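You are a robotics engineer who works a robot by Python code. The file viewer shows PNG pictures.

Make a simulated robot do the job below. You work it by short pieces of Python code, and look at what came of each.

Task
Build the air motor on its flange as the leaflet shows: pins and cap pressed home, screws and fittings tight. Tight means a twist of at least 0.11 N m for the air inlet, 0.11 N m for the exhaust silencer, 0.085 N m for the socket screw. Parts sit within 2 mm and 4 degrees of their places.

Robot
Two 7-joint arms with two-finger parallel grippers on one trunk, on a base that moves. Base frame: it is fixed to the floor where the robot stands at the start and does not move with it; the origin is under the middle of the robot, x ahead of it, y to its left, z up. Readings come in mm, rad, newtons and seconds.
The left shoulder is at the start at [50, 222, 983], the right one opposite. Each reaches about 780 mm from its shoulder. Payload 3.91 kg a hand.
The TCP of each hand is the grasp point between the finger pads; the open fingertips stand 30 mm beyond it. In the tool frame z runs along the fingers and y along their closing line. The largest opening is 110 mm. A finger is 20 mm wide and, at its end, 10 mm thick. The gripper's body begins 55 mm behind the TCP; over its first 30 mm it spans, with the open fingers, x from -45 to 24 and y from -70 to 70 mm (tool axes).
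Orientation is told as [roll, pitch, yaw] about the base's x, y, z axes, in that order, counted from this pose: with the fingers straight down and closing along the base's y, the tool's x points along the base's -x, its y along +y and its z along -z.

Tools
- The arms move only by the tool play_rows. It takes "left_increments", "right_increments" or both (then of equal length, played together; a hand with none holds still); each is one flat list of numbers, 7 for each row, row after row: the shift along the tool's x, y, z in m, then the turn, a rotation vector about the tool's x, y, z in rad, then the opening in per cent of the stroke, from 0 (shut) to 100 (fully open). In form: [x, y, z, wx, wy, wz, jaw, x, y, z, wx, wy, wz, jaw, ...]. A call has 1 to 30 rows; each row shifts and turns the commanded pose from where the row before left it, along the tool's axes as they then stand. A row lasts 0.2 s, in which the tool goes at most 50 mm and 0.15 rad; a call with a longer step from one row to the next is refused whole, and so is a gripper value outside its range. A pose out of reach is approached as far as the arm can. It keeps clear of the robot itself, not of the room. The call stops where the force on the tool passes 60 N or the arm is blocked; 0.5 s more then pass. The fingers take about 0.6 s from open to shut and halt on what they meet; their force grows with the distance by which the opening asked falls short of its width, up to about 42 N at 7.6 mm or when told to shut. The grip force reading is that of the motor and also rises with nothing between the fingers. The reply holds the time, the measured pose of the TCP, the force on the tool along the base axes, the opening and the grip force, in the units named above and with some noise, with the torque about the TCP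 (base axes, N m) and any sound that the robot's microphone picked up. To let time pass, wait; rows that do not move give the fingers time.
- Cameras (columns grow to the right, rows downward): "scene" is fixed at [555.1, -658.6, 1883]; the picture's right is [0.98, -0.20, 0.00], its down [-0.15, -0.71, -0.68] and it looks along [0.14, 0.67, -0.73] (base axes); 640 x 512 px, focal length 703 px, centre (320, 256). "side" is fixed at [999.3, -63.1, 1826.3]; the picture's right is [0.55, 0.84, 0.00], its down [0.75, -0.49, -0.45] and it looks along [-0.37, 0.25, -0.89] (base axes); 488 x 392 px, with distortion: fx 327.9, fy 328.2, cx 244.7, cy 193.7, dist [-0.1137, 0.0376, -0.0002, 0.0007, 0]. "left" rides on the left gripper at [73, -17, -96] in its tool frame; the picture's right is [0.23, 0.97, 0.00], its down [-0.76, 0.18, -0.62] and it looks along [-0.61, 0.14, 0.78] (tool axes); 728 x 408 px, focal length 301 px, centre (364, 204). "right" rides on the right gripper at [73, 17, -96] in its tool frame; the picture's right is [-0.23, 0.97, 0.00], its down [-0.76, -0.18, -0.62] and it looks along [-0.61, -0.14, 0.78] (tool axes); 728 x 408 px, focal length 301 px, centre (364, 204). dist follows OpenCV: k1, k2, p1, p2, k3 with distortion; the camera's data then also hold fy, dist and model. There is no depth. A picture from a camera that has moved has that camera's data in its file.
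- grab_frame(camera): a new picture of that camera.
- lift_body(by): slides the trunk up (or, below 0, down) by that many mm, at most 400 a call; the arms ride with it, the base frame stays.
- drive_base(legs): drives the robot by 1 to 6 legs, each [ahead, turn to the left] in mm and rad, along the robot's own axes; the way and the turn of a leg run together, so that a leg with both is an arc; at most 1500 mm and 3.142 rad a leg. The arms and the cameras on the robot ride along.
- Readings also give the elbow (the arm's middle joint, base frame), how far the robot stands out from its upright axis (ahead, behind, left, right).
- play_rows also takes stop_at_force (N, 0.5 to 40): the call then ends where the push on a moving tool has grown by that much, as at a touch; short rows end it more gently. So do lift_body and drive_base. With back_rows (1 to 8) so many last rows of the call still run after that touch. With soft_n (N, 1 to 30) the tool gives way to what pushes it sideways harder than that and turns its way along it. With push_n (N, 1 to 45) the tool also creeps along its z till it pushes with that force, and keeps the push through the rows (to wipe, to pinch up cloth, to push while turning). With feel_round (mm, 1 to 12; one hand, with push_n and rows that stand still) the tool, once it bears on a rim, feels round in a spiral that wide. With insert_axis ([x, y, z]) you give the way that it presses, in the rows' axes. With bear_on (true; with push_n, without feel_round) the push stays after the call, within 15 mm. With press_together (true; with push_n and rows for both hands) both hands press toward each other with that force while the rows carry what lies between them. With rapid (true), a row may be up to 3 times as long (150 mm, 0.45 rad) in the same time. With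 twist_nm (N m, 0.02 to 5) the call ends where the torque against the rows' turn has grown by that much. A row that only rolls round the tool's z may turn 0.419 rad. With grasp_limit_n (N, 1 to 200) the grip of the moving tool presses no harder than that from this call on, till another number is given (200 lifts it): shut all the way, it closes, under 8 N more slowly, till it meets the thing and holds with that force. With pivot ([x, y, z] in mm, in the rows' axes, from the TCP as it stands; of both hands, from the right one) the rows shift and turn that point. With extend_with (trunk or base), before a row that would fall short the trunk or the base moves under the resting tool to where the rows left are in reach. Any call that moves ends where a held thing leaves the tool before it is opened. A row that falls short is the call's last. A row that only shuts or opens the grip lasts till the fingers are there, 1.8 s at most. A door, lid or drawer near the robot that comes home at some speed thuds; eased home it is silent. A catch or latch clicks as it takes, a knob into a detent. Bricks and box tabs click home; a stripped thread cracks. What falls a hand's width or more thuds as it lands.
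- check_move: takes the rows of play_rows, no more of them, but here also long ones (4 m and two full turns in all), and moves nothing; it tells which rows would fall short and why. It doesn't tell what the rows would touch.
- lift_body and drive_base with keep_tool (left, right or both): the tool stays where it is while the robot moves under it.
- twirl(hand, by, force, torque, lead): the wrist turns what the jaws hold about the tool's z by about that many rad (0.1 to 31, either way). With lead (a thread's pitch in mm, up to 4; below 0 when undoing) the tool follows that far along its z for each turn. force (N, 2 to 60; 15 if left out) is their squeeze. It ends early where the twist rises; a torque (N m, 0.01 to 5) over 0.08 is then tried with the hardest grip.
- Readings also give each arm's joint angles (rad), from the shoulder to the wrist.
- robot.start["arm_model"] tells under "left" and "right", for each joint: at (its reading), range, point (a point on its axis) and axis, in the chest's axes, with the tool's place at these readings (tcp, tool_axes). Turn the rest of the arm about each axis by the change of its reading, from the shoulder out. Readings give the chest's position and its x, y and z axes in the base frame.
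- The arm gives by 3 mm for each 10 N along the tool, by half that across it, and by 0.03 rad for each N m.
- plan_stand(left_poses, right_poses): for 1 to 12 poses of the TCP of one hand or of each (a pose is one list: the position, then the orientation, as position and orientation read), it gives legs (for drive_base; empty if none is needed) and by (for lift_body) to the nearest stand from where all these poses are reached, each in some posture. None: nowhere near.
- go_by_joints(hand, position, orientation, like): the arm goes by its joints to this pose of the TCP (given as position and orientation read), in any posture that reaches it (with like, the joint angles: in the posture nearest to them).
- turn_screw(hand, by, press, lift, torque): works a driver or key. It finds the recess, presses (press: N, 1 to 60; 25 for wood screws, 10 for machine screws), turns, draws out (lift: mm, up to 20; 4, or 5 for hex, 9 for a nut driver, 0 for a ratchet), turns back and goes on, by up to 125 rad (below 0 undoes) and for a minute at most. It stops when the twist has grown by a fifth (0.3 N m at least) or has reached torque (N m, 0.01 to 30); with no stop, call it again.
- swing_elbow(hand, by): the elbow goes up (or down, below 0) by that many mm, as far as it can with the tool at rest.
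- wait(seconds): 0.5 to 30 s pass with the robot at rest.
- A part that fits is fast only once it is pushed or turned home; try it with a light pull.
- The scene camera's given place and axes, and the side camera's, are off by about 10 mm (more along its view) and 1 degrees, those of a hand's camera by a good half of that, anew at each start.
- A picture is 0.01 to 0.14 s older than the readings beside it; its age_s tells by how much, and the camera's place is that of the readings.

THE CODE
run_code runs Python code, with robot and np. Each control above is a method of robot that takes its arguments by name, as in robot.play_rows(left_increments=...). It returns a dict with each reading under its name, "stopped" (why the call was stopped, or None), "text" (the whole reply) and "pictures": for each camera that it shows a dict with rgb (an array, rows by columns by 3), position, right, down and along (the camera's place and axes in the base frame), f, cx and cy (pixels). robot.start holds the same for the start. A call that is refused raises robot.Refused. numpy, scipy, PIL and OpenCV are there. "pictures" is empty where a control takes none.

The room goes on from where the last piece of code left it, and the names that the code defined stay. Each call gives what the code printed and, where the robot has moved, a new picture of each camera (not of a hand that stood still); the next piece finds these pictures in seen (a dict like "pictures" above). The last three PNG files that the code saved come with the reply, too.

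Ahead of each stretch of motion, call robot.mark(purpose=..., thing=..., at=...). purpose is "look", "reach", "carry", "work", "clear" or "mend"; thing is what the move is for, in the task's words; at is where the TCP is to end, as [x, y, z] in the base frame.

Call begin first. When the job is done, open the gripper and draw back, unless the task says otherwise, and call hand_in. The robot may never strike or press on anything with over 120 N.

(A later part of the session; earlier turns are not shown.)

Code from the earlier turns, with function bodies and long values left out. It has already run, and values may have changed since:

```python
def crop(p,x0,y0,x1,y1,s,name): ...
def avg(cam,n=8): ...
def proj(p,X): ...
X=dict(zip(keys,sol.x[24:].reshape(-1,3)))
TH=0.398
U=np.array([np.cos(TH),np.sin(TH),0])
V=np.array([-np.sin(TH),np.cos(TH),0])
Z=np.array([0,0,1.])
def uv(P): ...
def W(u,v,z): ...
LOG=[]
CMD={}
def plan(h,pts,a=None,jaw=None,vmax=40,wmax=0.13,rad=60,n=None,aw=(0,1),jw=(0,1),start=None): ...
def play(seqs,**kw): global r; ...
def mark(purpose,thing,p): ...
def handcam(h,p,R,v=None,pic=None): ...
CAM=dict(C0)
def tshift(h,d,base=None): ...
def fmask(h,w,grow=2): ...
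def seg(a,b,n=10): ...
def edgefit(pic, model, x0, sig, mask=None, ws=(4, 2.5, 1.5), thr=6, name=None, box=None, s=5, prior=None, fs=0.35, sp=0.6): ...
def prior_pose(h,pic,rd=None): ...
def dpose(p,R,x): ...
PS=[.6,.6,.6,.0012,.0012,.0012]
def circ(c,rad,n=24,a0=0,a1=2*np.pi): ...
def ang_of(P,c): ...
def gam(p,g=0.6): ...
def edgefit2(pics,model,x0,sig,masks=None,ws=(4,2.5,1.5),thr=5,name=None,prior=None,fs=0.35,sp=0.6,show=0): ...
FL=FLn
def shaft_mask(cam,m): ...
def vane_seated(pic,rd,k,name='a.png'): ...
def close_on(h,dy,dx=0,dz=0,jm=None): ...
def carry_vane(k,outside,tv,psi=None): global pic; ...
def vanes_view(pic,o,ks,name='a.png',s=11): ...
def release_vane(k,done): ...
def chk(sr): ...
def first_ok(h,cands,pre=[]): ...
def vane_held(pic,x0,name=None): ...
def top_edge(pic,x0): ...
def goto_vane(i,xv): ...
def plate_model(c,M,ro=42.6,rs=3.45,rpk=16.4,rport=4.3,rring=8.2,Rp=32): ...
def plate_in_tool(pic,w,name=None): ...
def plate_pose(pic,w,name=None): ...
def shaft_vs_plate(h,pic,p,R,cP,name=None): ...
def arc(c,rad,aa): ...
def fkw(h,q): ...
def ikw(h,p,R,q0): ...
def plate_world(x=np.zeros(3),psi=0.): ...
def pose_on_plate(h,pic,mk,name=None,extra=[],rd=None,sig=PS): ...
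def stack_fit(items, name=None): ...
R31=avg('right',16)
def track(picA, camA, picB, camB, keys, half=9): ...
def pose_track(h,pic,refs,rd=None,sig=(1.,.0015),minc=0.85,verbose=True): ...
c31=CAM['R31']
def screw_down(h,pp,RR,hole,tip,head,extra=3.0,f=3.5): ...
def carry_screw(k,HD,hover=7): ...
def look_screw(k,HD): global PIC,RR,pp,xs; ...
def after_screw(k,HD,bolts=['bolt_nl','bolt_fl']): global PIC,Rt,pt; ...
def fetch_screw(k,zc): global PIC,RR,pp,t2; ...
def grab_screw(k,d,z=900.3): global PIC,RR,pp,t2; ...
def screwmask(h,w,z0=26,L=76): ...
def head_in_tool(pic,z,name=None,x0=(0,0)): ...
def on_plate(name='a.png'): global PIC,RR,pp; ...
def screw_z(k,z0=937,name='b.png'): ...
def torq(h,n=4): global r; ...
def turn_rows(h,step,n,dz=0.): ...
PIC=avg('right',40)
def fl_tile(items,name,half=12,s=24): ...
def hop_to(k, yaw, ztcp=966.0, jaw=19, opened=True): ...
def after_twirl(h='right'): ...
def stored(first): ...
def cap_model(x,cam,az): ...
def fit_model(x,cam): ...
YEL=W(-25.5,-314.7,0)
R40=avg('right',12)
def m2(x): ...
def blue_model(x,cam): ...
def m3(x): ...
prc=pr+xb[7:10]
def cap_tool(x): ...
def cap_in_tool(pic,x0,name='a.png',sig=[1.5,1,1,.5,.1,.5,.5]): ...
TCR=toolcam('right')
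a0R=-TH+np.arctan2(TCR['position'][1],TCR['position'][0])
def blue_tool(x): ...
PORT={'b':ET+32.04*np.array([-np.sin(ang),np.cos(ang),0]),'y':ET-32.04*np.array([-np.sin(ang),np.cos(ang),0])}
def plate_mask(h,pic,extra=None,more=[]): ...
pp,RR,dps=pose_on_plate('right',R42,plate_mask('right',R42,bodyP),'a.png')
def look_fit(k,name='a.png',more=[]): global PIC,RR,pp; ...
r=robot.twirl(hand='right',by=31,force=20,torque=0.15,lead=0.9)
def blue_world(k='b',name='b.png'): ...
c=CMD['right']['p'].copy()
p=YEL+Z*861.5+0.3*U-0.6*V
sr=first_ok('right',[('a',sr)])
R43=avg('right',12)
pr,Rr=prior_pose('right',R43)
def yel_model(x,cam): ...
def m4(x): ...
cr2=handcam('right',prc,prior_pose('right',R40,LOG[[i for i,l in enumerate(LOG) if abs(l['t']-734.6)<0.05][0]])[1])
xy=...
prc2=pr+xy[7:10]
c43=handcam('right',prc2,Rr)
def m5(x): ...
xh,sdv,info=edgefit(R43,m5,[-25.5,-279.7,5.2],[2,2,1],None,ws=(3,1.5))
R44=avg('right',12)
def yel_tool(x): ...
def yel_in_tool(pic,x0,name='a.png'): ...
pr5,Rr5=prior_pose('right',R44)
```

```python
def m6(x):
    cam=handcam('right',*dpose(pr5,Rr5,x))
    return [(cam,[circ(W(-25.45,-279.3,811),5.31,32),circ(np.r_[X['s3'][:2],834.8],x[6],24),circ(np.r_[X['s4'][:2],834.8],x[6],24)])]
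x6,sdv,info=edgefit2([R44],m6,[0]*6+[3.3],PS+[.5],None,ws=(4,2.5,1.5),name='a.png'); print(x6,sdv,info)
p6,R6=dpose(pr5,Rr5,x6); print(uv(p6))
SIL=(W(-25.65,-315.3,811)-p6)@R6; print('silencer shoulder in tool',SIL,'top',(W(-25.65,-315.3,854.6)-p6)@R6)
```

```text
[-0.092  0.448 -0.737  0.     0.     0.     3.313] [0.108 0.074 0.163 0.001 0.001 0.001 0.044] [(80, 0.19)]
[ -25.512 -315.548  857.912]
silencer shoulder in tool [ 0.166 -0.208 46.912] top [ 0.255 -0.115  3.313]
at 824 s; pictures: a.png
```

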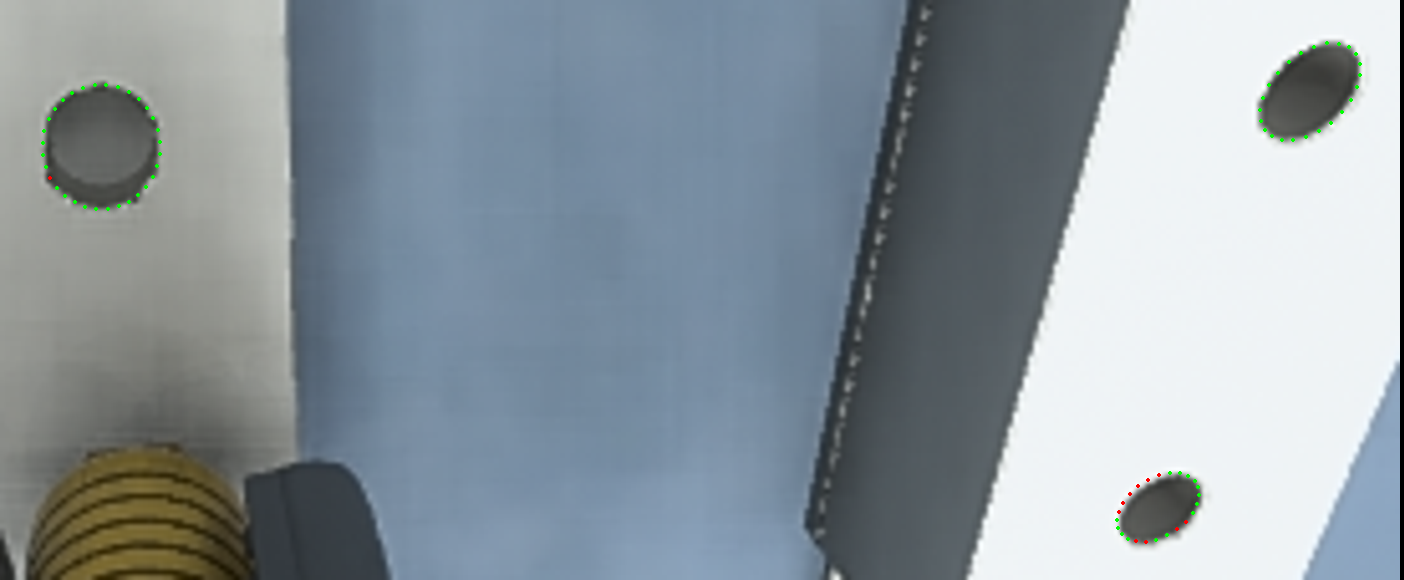

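```python
def m7(x): return TCR,[circ([x[0],x[1],46.9-8.41],11.5,30,a0=a0R-1.0,a1=a0R+1.0)]
x7,sdv,info=edgefit(gam(R44,.8),m7,[0,0],[1,.3],None,ws=(2,1.2),thr=3); print('by lower edge',x7,info)
c=CMD['right']['p'].copy(); offR=c-p6; print(uv(c)-uv(p6))
p=PORT['y']+Z*(46.9+13)+np.r_[offR[:2],0]*0.5+0.8*U-0.6*V+Z*1.5
sr=plan('right',[c+Z*75, W(-3,-130,1012), np.r_[p[:2],1012], p],a=[-1.4,0,0],rad=35,vmax=40)
sr+=[sr[-1]]*2
print(np.array([uv(s['p']) for s in sr]).round(0).tolist())
sr=first_ok('right',[('a',sr)])
mark('carry','exhaust silencer',PORT['y']+Z*50)
play({'right':sr})
bodyP=np.vstack([circ([0,0,z],11.9,24)[0] for z in(3,47)]+[circ([0,0,54],5.5,12)[0]])
INL=np.vstack([circ(PORT['b']+Z*z,11.9,24)[0] for z in(0,30)]+[circ(PORT['b']+Z*46,4.5,12)[0]])
look_fit('y',more=[INL])
x7b,sdv,info=edgefit(gam(PIC,.8),m7,x7,[1,.3],None,ws=(2,1.2),thr=3); print('by lower edge',x7b,info)
crop(gam(PIC,.8),320,90,420,220,7,'b.png')
```

```text
by lower edge [0.095 0.151] [(18, 0.05, 0.37)]
[ 1.174 -1.461  3.588]
[[-24.0, -317.0, 866.0], [-24.0, -317.0, 880.0], [-24.0, -317.0, 903.0], [-23.0, -308.0, 933.0], [-20.0, -276.0, 953.0], [-16.0, -240.0, 967.0], [-12.0, -205.0, 982.0], [-7.0, -169.0, 996.0], [-3.0, -133.0, 1008.0], [1.0, -95.0, 1012.0], [4.0, -63.0, 1012.0], [7.0, -41.0, 1007.0], [7.0, -35.0, 996.0], [7.0, -35.0, 992.0], [7.0, -35.0, 992.0], [7.0, -35.0, 992.0]]
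path a 16
right t 827.5 uvz [  6.1 -33.5 990.2] meas-cmd [-1.2  1.3 -1.5] ang [-0.004 -0.004 -0.001] F [0.3, -0.7, -0.2] T [0.0, -0.02, 0.01] w 21.5 g 41.8 q [1.686, 0.869, -1.351, 2.121, -1.339, 1.789, -0.447] chz 1084.4
>> None {'left_mean force': [0.16, 0.02, -0.09], 'right_mean force': [-0.04, 0.35, -0.16]}
pose [-0.669  0.563 -0.164  0.     0.     0.     0.001] [(69, 0.12)]
[  5.54  -33.021 989.6  ] [-1.403 -0.003 -0.002] port in tool [-0.686  0.471 59.334] cmd [  7.333 -34.788 991.663]
by lower edge [-0.675  0.039] [(28, 0.04, 0.2)]
at 828 s; pictures: scene, right, side, a.png, b.png
```

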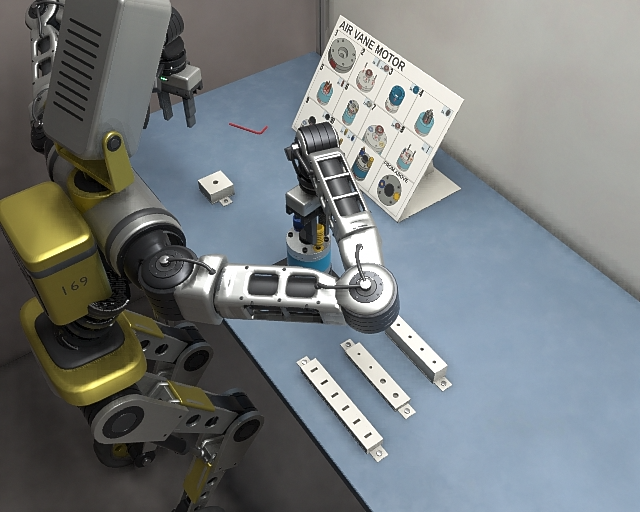

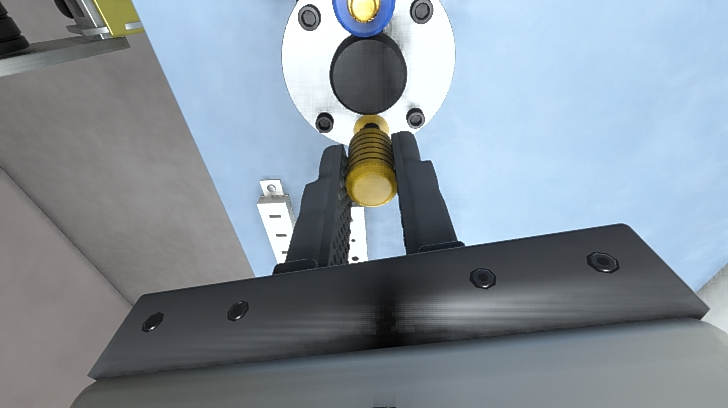

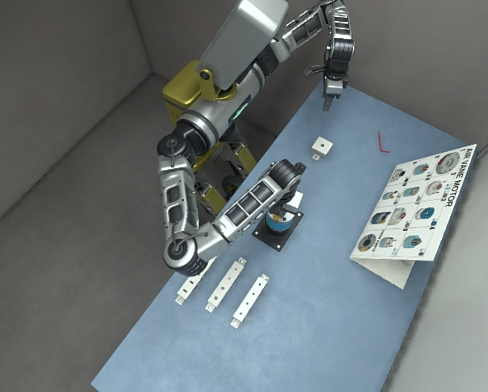

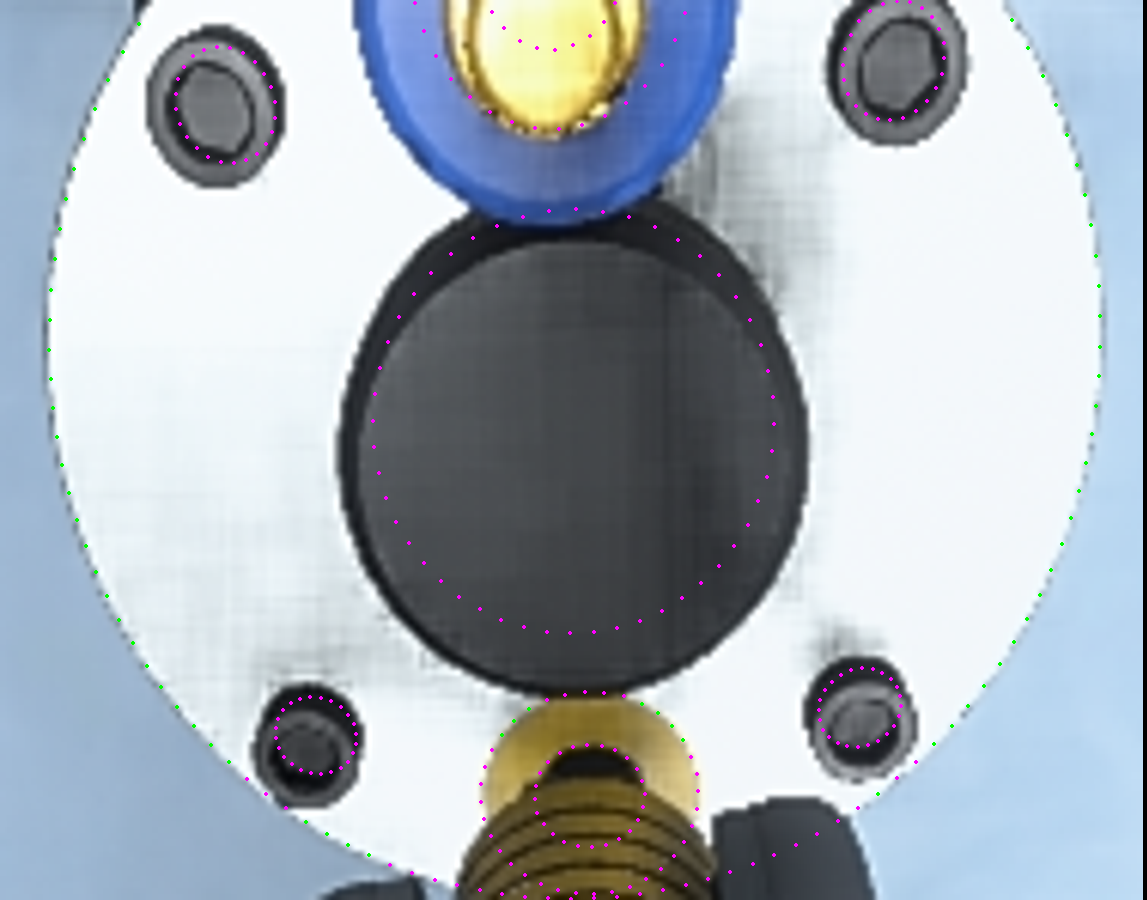

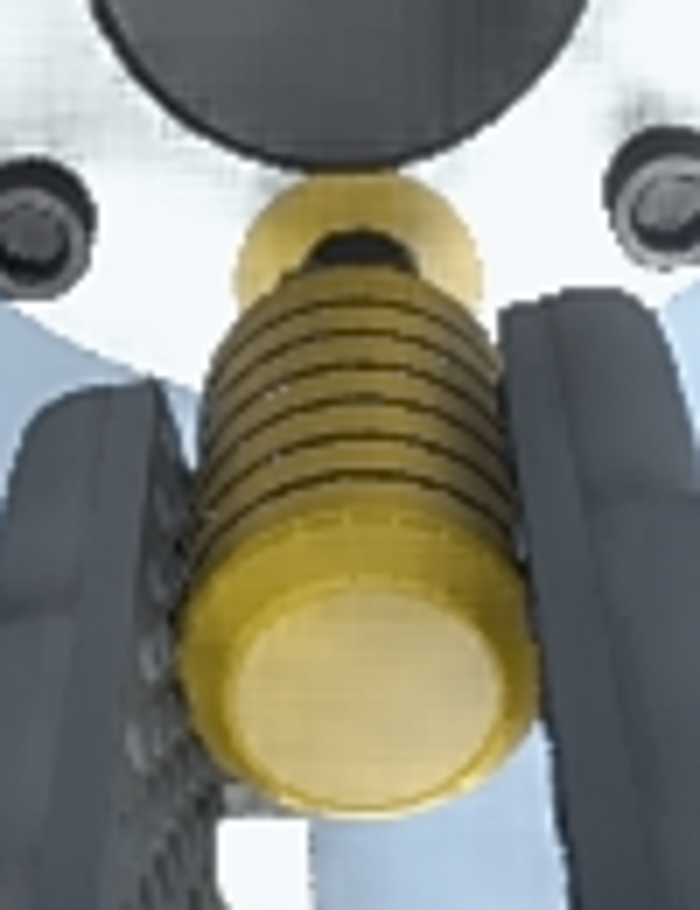

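```python
c=dict(CMD['right']); p0=tshift('right',[-0.2,0.4,0])
sr=[dict(c,p=p0-Z*s_) for s_ in (2.5,5,6.8,8.2,9.4,10.6,11.8,13,14.2)]
mark('carry','exhaust silencer',PORT['y']+Z*49.5)
play({'right':sr},stop_at_force=4)
look_fit('y',more=[INL])
x7b,sdv,info=edgefit(gam(PIC,.8),m7,x7b,[1,.3],None,ws=(2,1.2),thr=3); print('by lower edge',x7b,info)
crop(gam(PIC,.8),320,90,420,220,7,'b.png')
```

```text
right t 829.3 uvz [  5.9 -35.  983.7] meas-cmd [-1.8 -0.1  6.2] ang [-0.003 -0.009  0.   ] F [-0.8, 1.4, -0.6] T [0.04, 0.03, -0.04] w 21.5 g 41.8 q [1.67, 0.878, -1.356, 2.129, -1.356, 1.775, -0.45] chz 1084.4
>> stopped in row 6 (right hand): the force on the tool changed by as much as was asked; the commanded pose now lies on the row's line, as far along as the tool got {'stopped in row 6 (right hand)': "the force on the tool changed by as much as was asked; the commanded pose now lies on the row's line, as far along as the tool got"}
pose [-0.211  0.531 -0.069  0.     0.    -0.    -0.   ] [(57, 0.11)]
[  6.015 -33.744 982.941] [-1.403 -0.008  0.001] port in tool [-0.115 -0.06  52.678] cmd [  7.761 -34.917 977.463]
by lower edge [-0.691 -0.033] [(22, 0.07, 0.13)]
at 829 s; pictures: scene, right, side, a.png, b.png
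```

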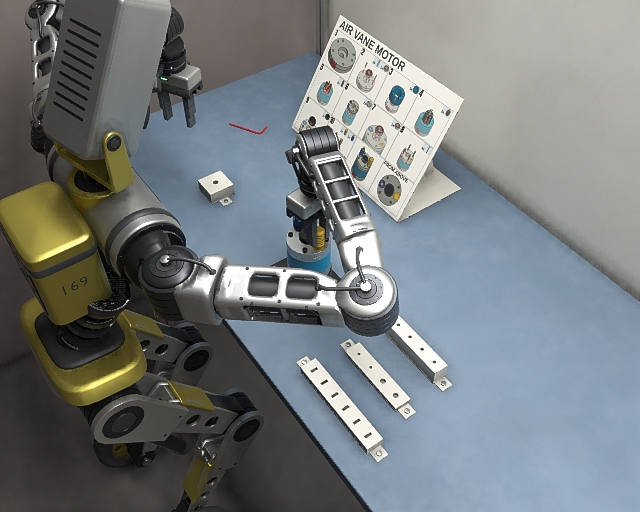

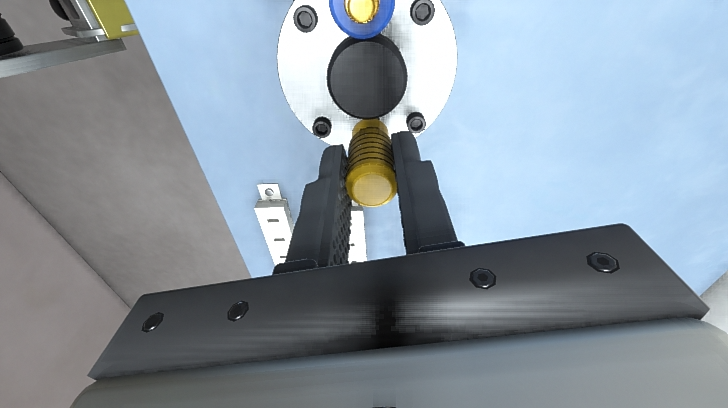

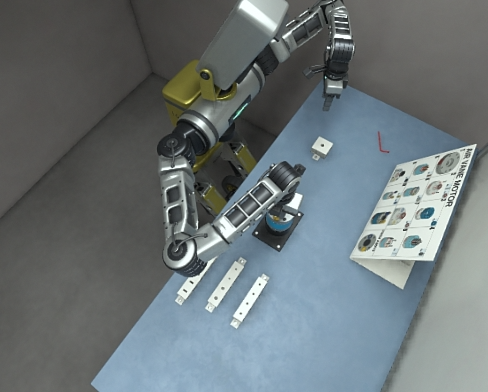

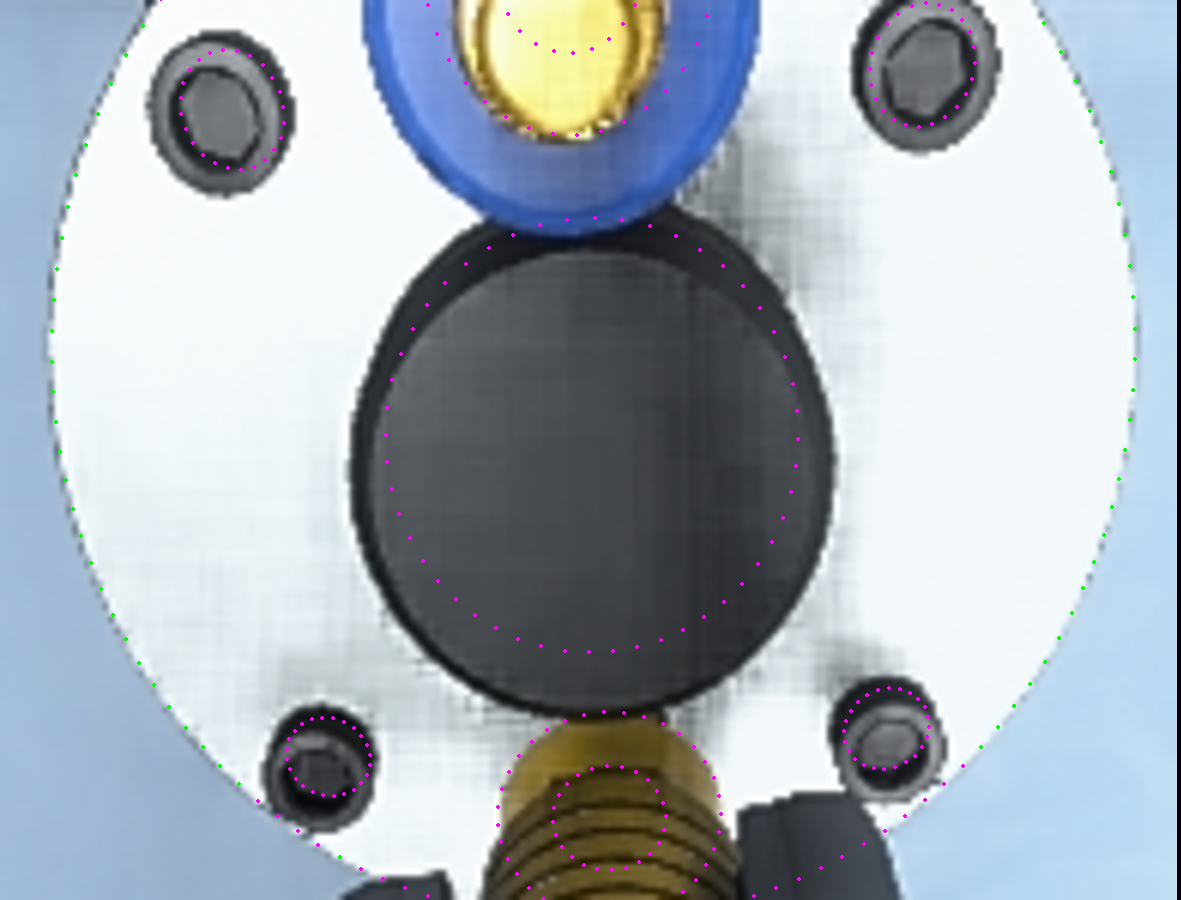

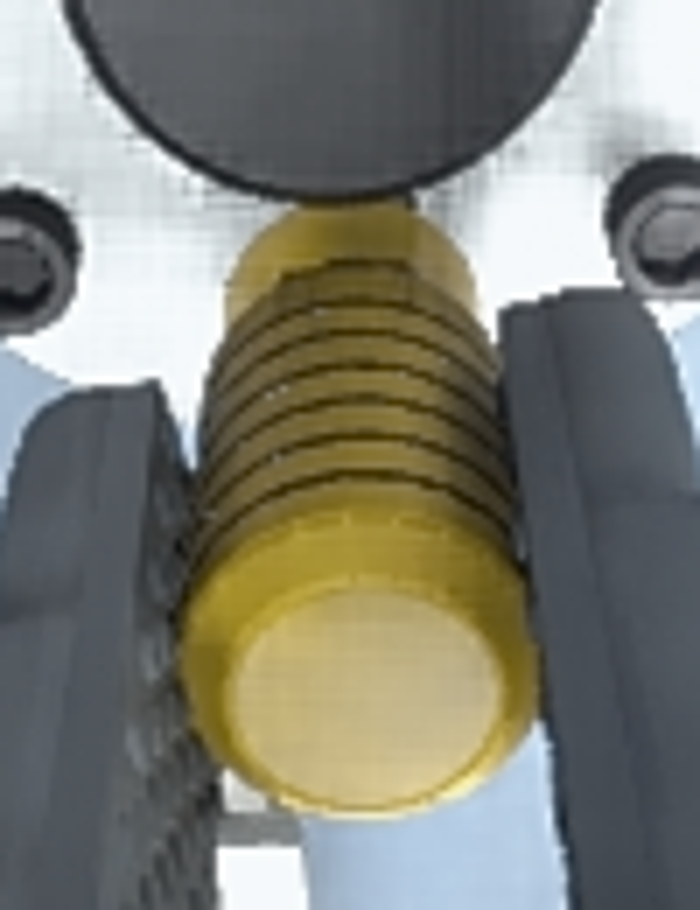

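```python
CMD['right']['p'][2]=991.663-(989.6-982.94)
c=dict(CMD['right']); p0=tshift('right',[0.6,0,0])
sr=[dict(c,p=p0+Z*0.2)]+[dict(c,p=p0-Z*s_) for s_ in (0.6,1.6,2.6,3.6,4.6,5.6,6.6)]
mark('carry','exhaust silencer',PORT['y']+Z*49.5)
play({'right':sr},stop_at_force=4)
look_fit('y',more=[INL])
x7b,sdv,info=edgefit(gam(PIC,.8),m7,x7b,[1,.3],None,ws=(2,1.2),thr=3); print('by lower edge',x7b,info)
crop(gam(PIC,.8),320,90,420,220,7,'b.png')
```

```text
right t 831.0 uvz [  5.4 -35.2 980.8] meas-cmd [-2.2 -0.9  2.4] ang [-0.002 -0.006  0.   ] F [0.2, -0.5, 0.1] T [-0.06, -0.04, 0.03] w 21.4 g 42.4 q [1.665, 0.876, -1.36, 2.133, -1.365, 1.772, -0.447] chz 1084.4
>> stopped in row 6 (right hand): the force on the tool changed by as much as was asked; the commanded pose now lies on the row's line, as far along as the tool got {'stopped in row 6 (right hand)': "the force on the tool changed by as much as was asked; the commanded pose now lies on the row's line, as far along as the tool got"}
pose [ 0.045  1.338  0.517  0.     0.    -0.     0.   ] [(56, 0.1)]
[  5.832 -33.097 980.128] [-1.403 -0.005  0.001] port in tool [-0.631  0.027 49.862] cmd [  7.659 -34.325 978.403]
by lower edge [-0.355  0.168] [(27, -0.02, 0.48)]
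at 831 s; pictures: scene, side, a.png, b.png
```

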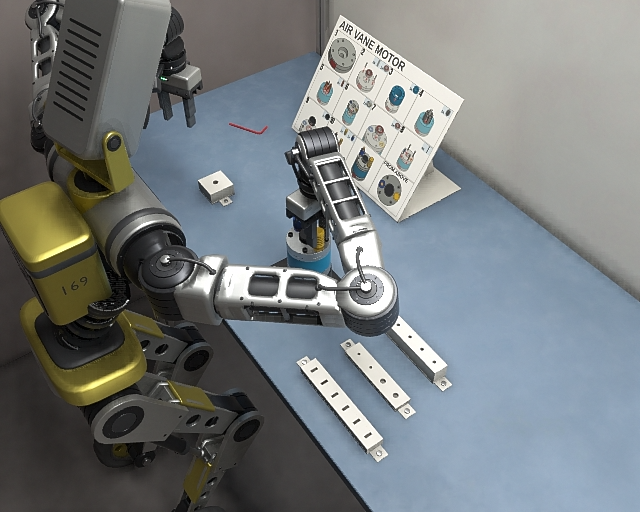

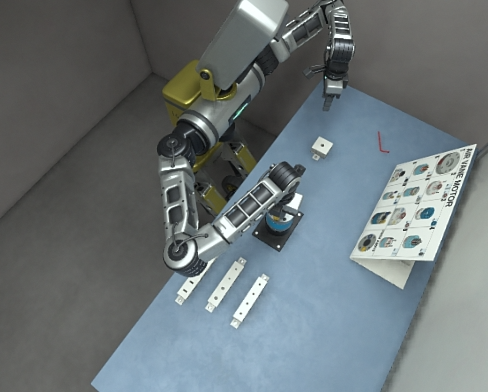

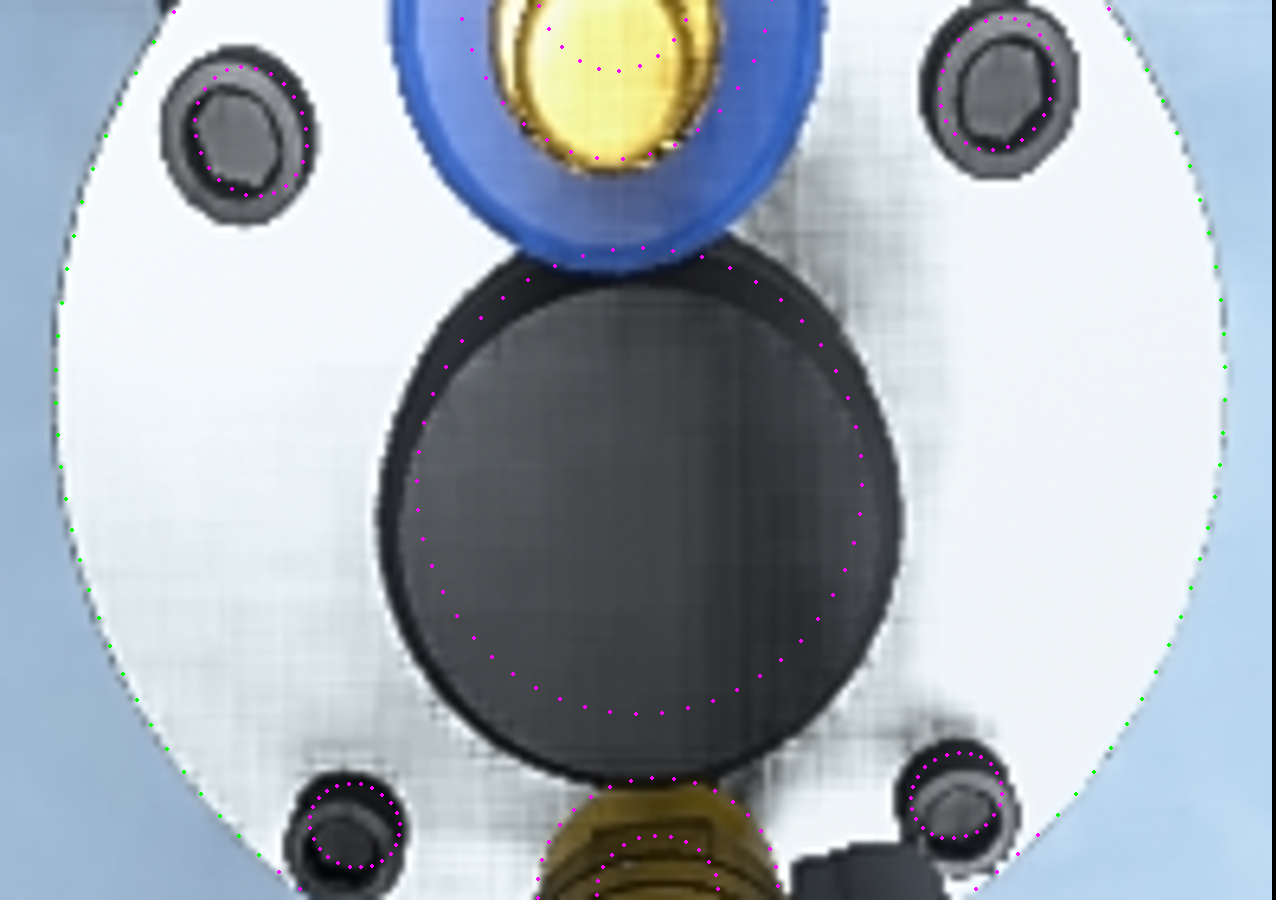

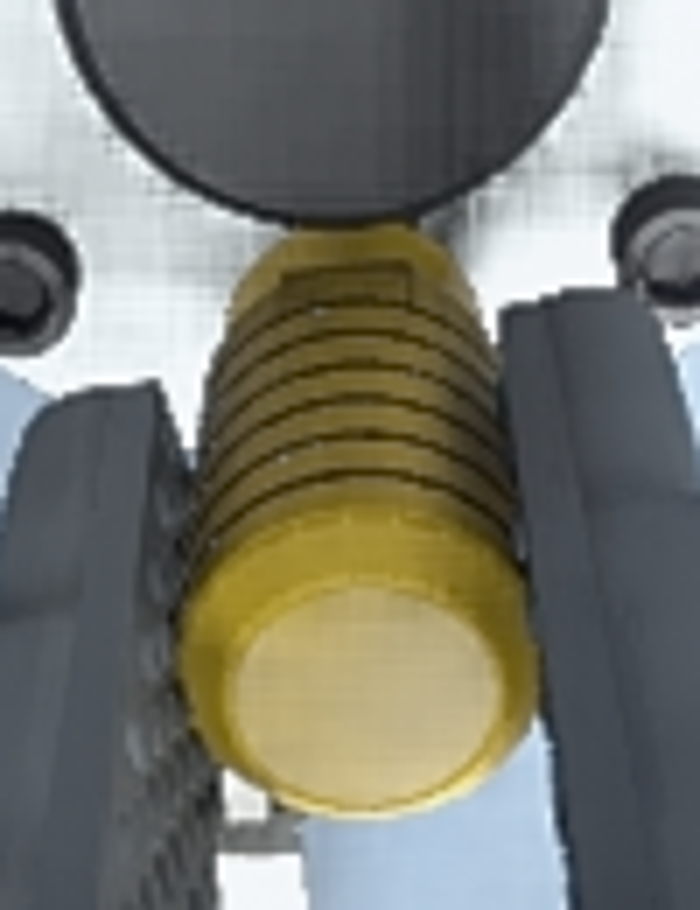

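```python
mark('work','exhaust silencer',PORT['y']+Z*47)
r=robot.twirl(hand='right',by=31,force=20,torque=0.15,lead=0.9); LOG.append(r)
after_twirl(); look_fit('y',more=[INL])
def yel_world(name='b.png'):
    cam=handcam('right',pp,RR); P0=uv(PORT['y'])
    x,sdv,info=edgefit(gam(PIC,.8),lambda x:(cam,yel_model([P0[0]+x[0],P0[1]+x[1],x[2]+43.56,8.12,x[2]+41.62,10.96,11.5],cam)[:2]),[0,0,930.5],[.15,.15,3],fmask('right',r['right_width'],1),ws=(4,2.5,1.5),thr=2,name=name); print('silencer shoulder',x,sdv,info)
yel_world()
```

```text
t: 892.8
right_position: [740.2, 222.1, 977.9]
right_orientation: [-0.003, -0.001, -3.024]
right_contact_force: [-0.4, -0.4, -0.3]
right_mean force: [0.01, 0.14, 0.06]
right_ft_torque: [0.0, -0.02, -0.02]
right_width: 35.1
right_finger_force: 0.1
right_joint angles: [1.403, 0.817, -1.073, 2.136, -1.464, 1.946, 1.6]
right_elbow: [759.1, -45.2, 1060.5]
chest position: [348.0, 242.6, 1086.7]
fingers rolled: 17.994
strokes: 8
stopped: the twist at the wrist rose to the torque asked for
pose [-0.933  0.888 -0.489  0.    -0.     0.     0.   ] [(57, 0.23)]
[  6.084 -33.326 977.545] [-3.423  0.001 -0.003] port in tool [-0.045  0.323 47.281] cmd [  6.2   -35.404 977.9  ]
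silencer shoulder [  0.023   0.04  930.465] [0.131 0.093 0.209] [(18, -0.0, 0.2), (23, -0.01, 0.1)]
at 893 s; pictures: scene, right, side, a.png, b.png
```

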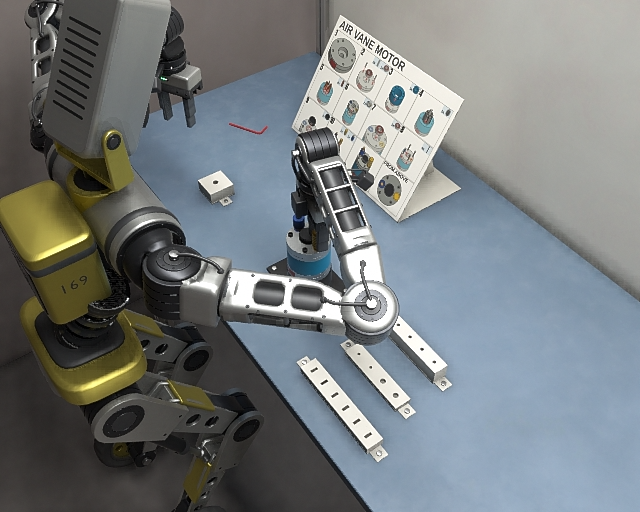

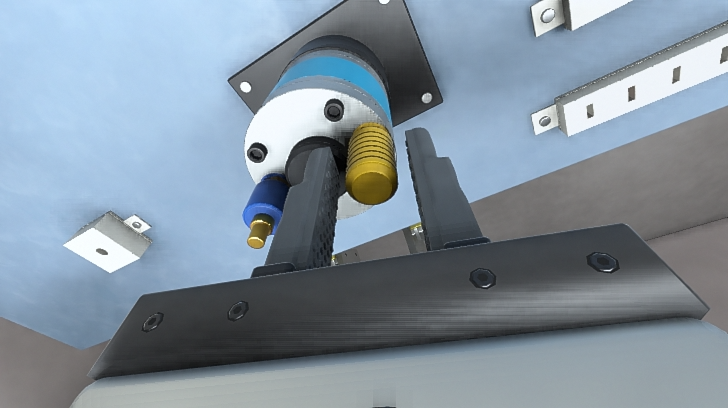

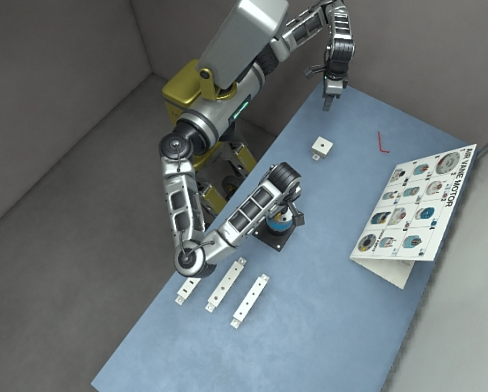

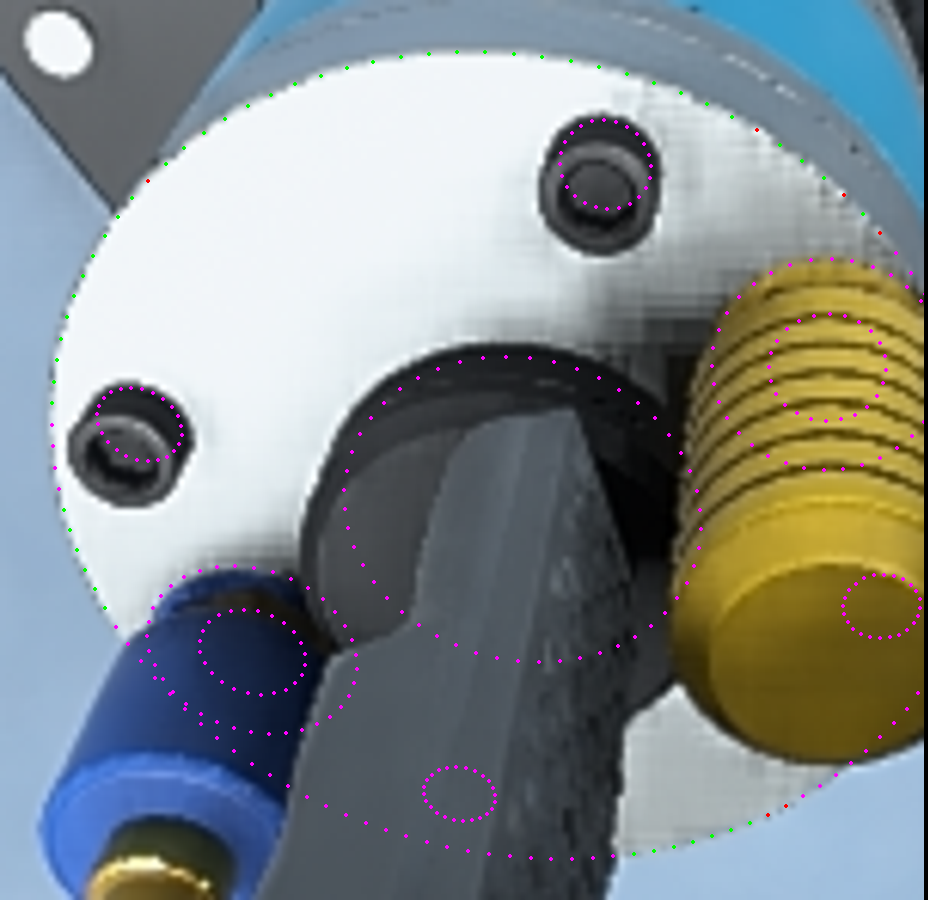

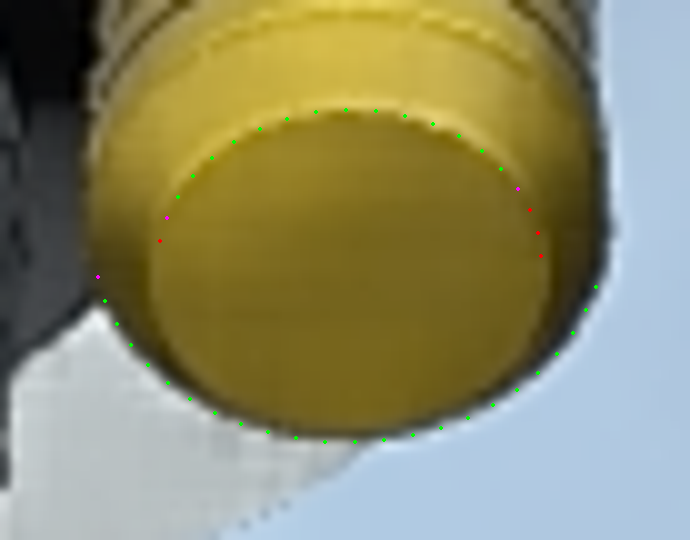

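```python
c=CMD['right']['p'].copy()
pE=W(-10,-230,1050)
sr=plan('right',[c+Z*75, pE],a=[CMD['right']['a'][0],0,0],jaw=60,rad=30,vmax=35,jw=(0.4,0.9))
print(np.array([uv(s['p']) for s in sr]).round(0).tolist())
sr=first_ok('right',[('a',sr)])
mark('clear','exhaust silencer',pE)
play({'right':sr})
sc=avg('scene',16); sd=avg('side',16); RF=avg('right',12); LF=avg('left',12)
q=proj(CAM['scene'],FL+Z*30)[0]; crop(sc,int(q[0]-55),int(q[1]-60),int(q[0]+55),int(q[1]+70),8,'a.png')
cam=handcam('right',*prior_pose('right',RF)); q=proj(cam,FL+Z*40)[0]; print(q)
x0=int(max(q[0]-110,0)); y0=int(max(q[1]-90,0)); crop(gam(RF,.8),x0,y0,x0+220,y0+180,5,'b.png')
```

```text
[[6.0, -35.0, 983.0], [6.0, -35.0, 998.0], [6.0, -35.0, 1024.0], [5.0, -51.0, 1050.0], [2.0, -84.0, 1052.0], [-1.0, -118.0, 1052.0], [-3.0, -151.0, 1051.0], [-6.0, -184.0, 1051.0], [-8.0, -210.0, 1050.0], [-10.0, -225.0, 1050.0], [-10.0, -230.0, 1050.0]]
path a 11
right t 895.3 uvz [  -9.6 -229.8 1051.1] meas-cmd [0.4 0.2 1.1] ang [ 0.005 -0.002  0.002] F [-0.8, -0.2, 0.1] T [-0.01, 0.04, -0.03] w 66.0 g 0.0 q [1.834, 1.381, -1.309, 1.974, -1.304, 2.025, 0.941] chz 1085.4
[156.09  185.449]
at 895 s; pictures: scene, right, side, a.png, b.png
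```

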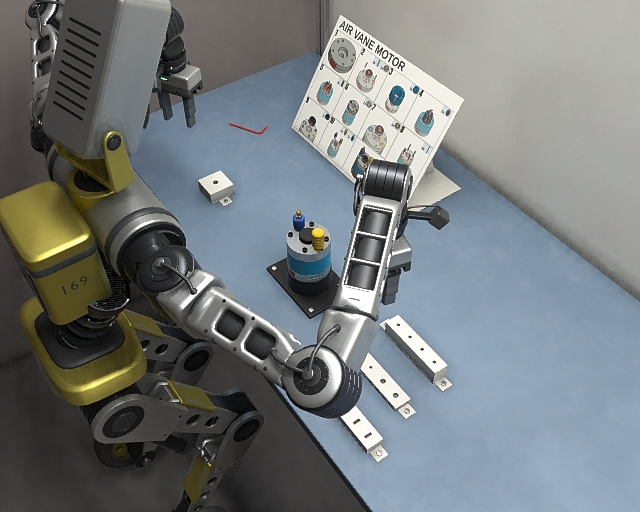

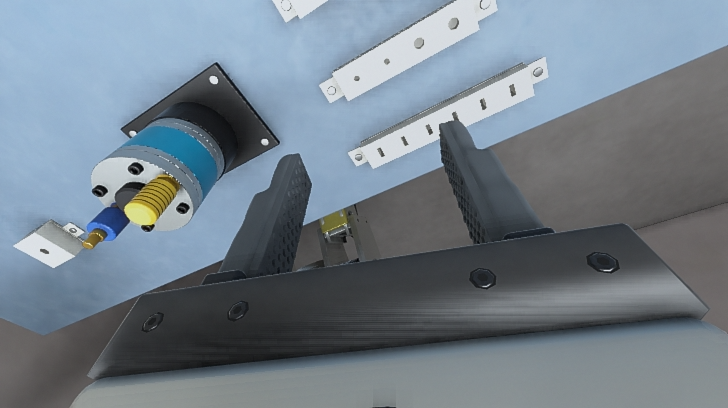

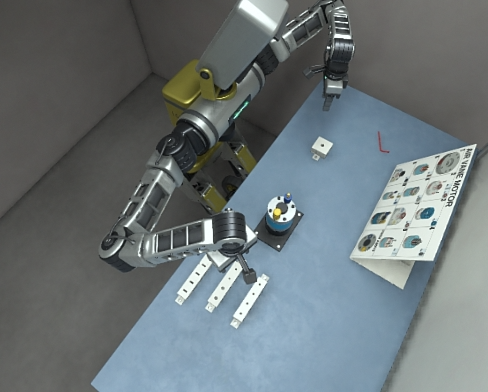

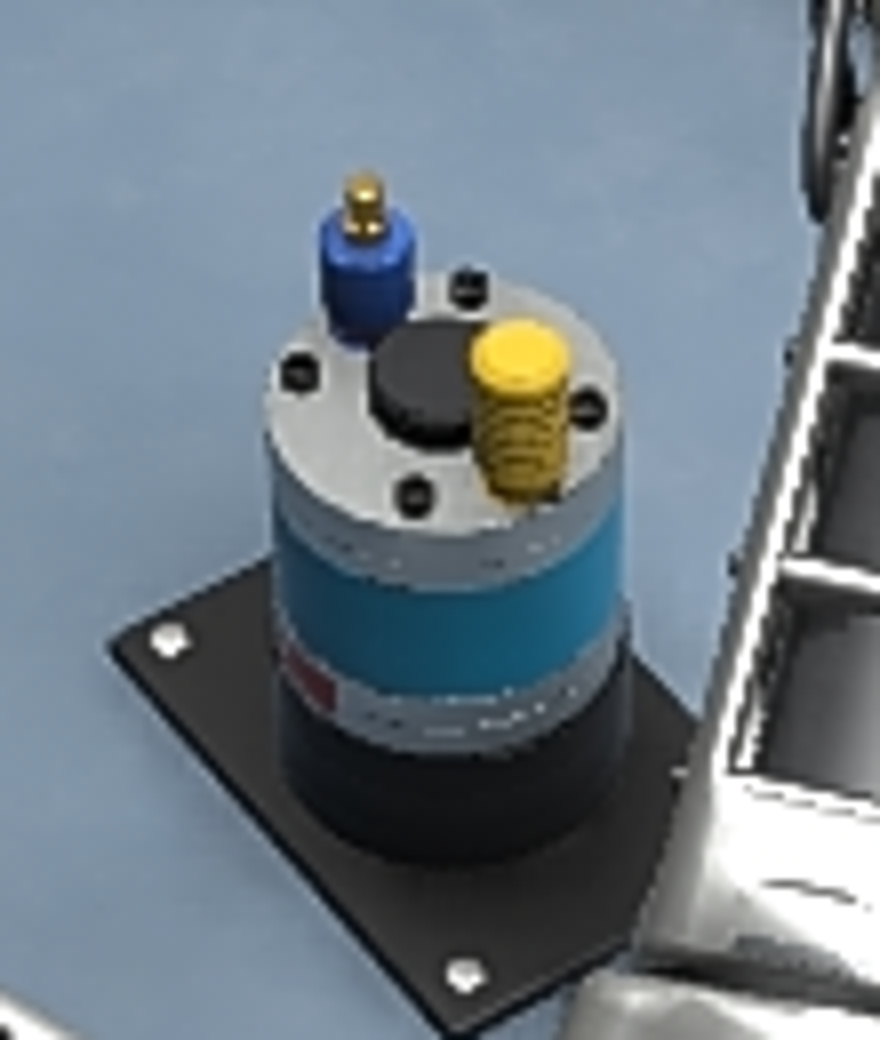

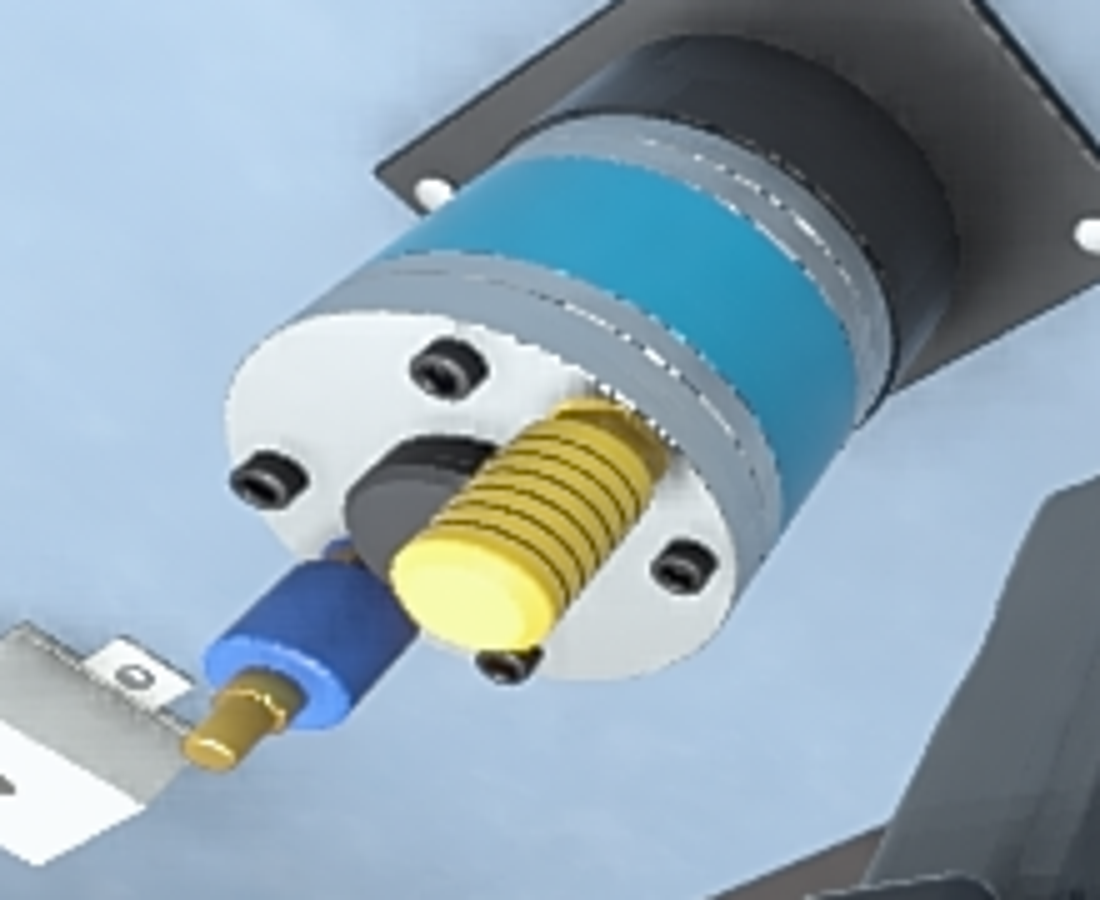

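Request:
hand_in()

```text
Handed in.
```

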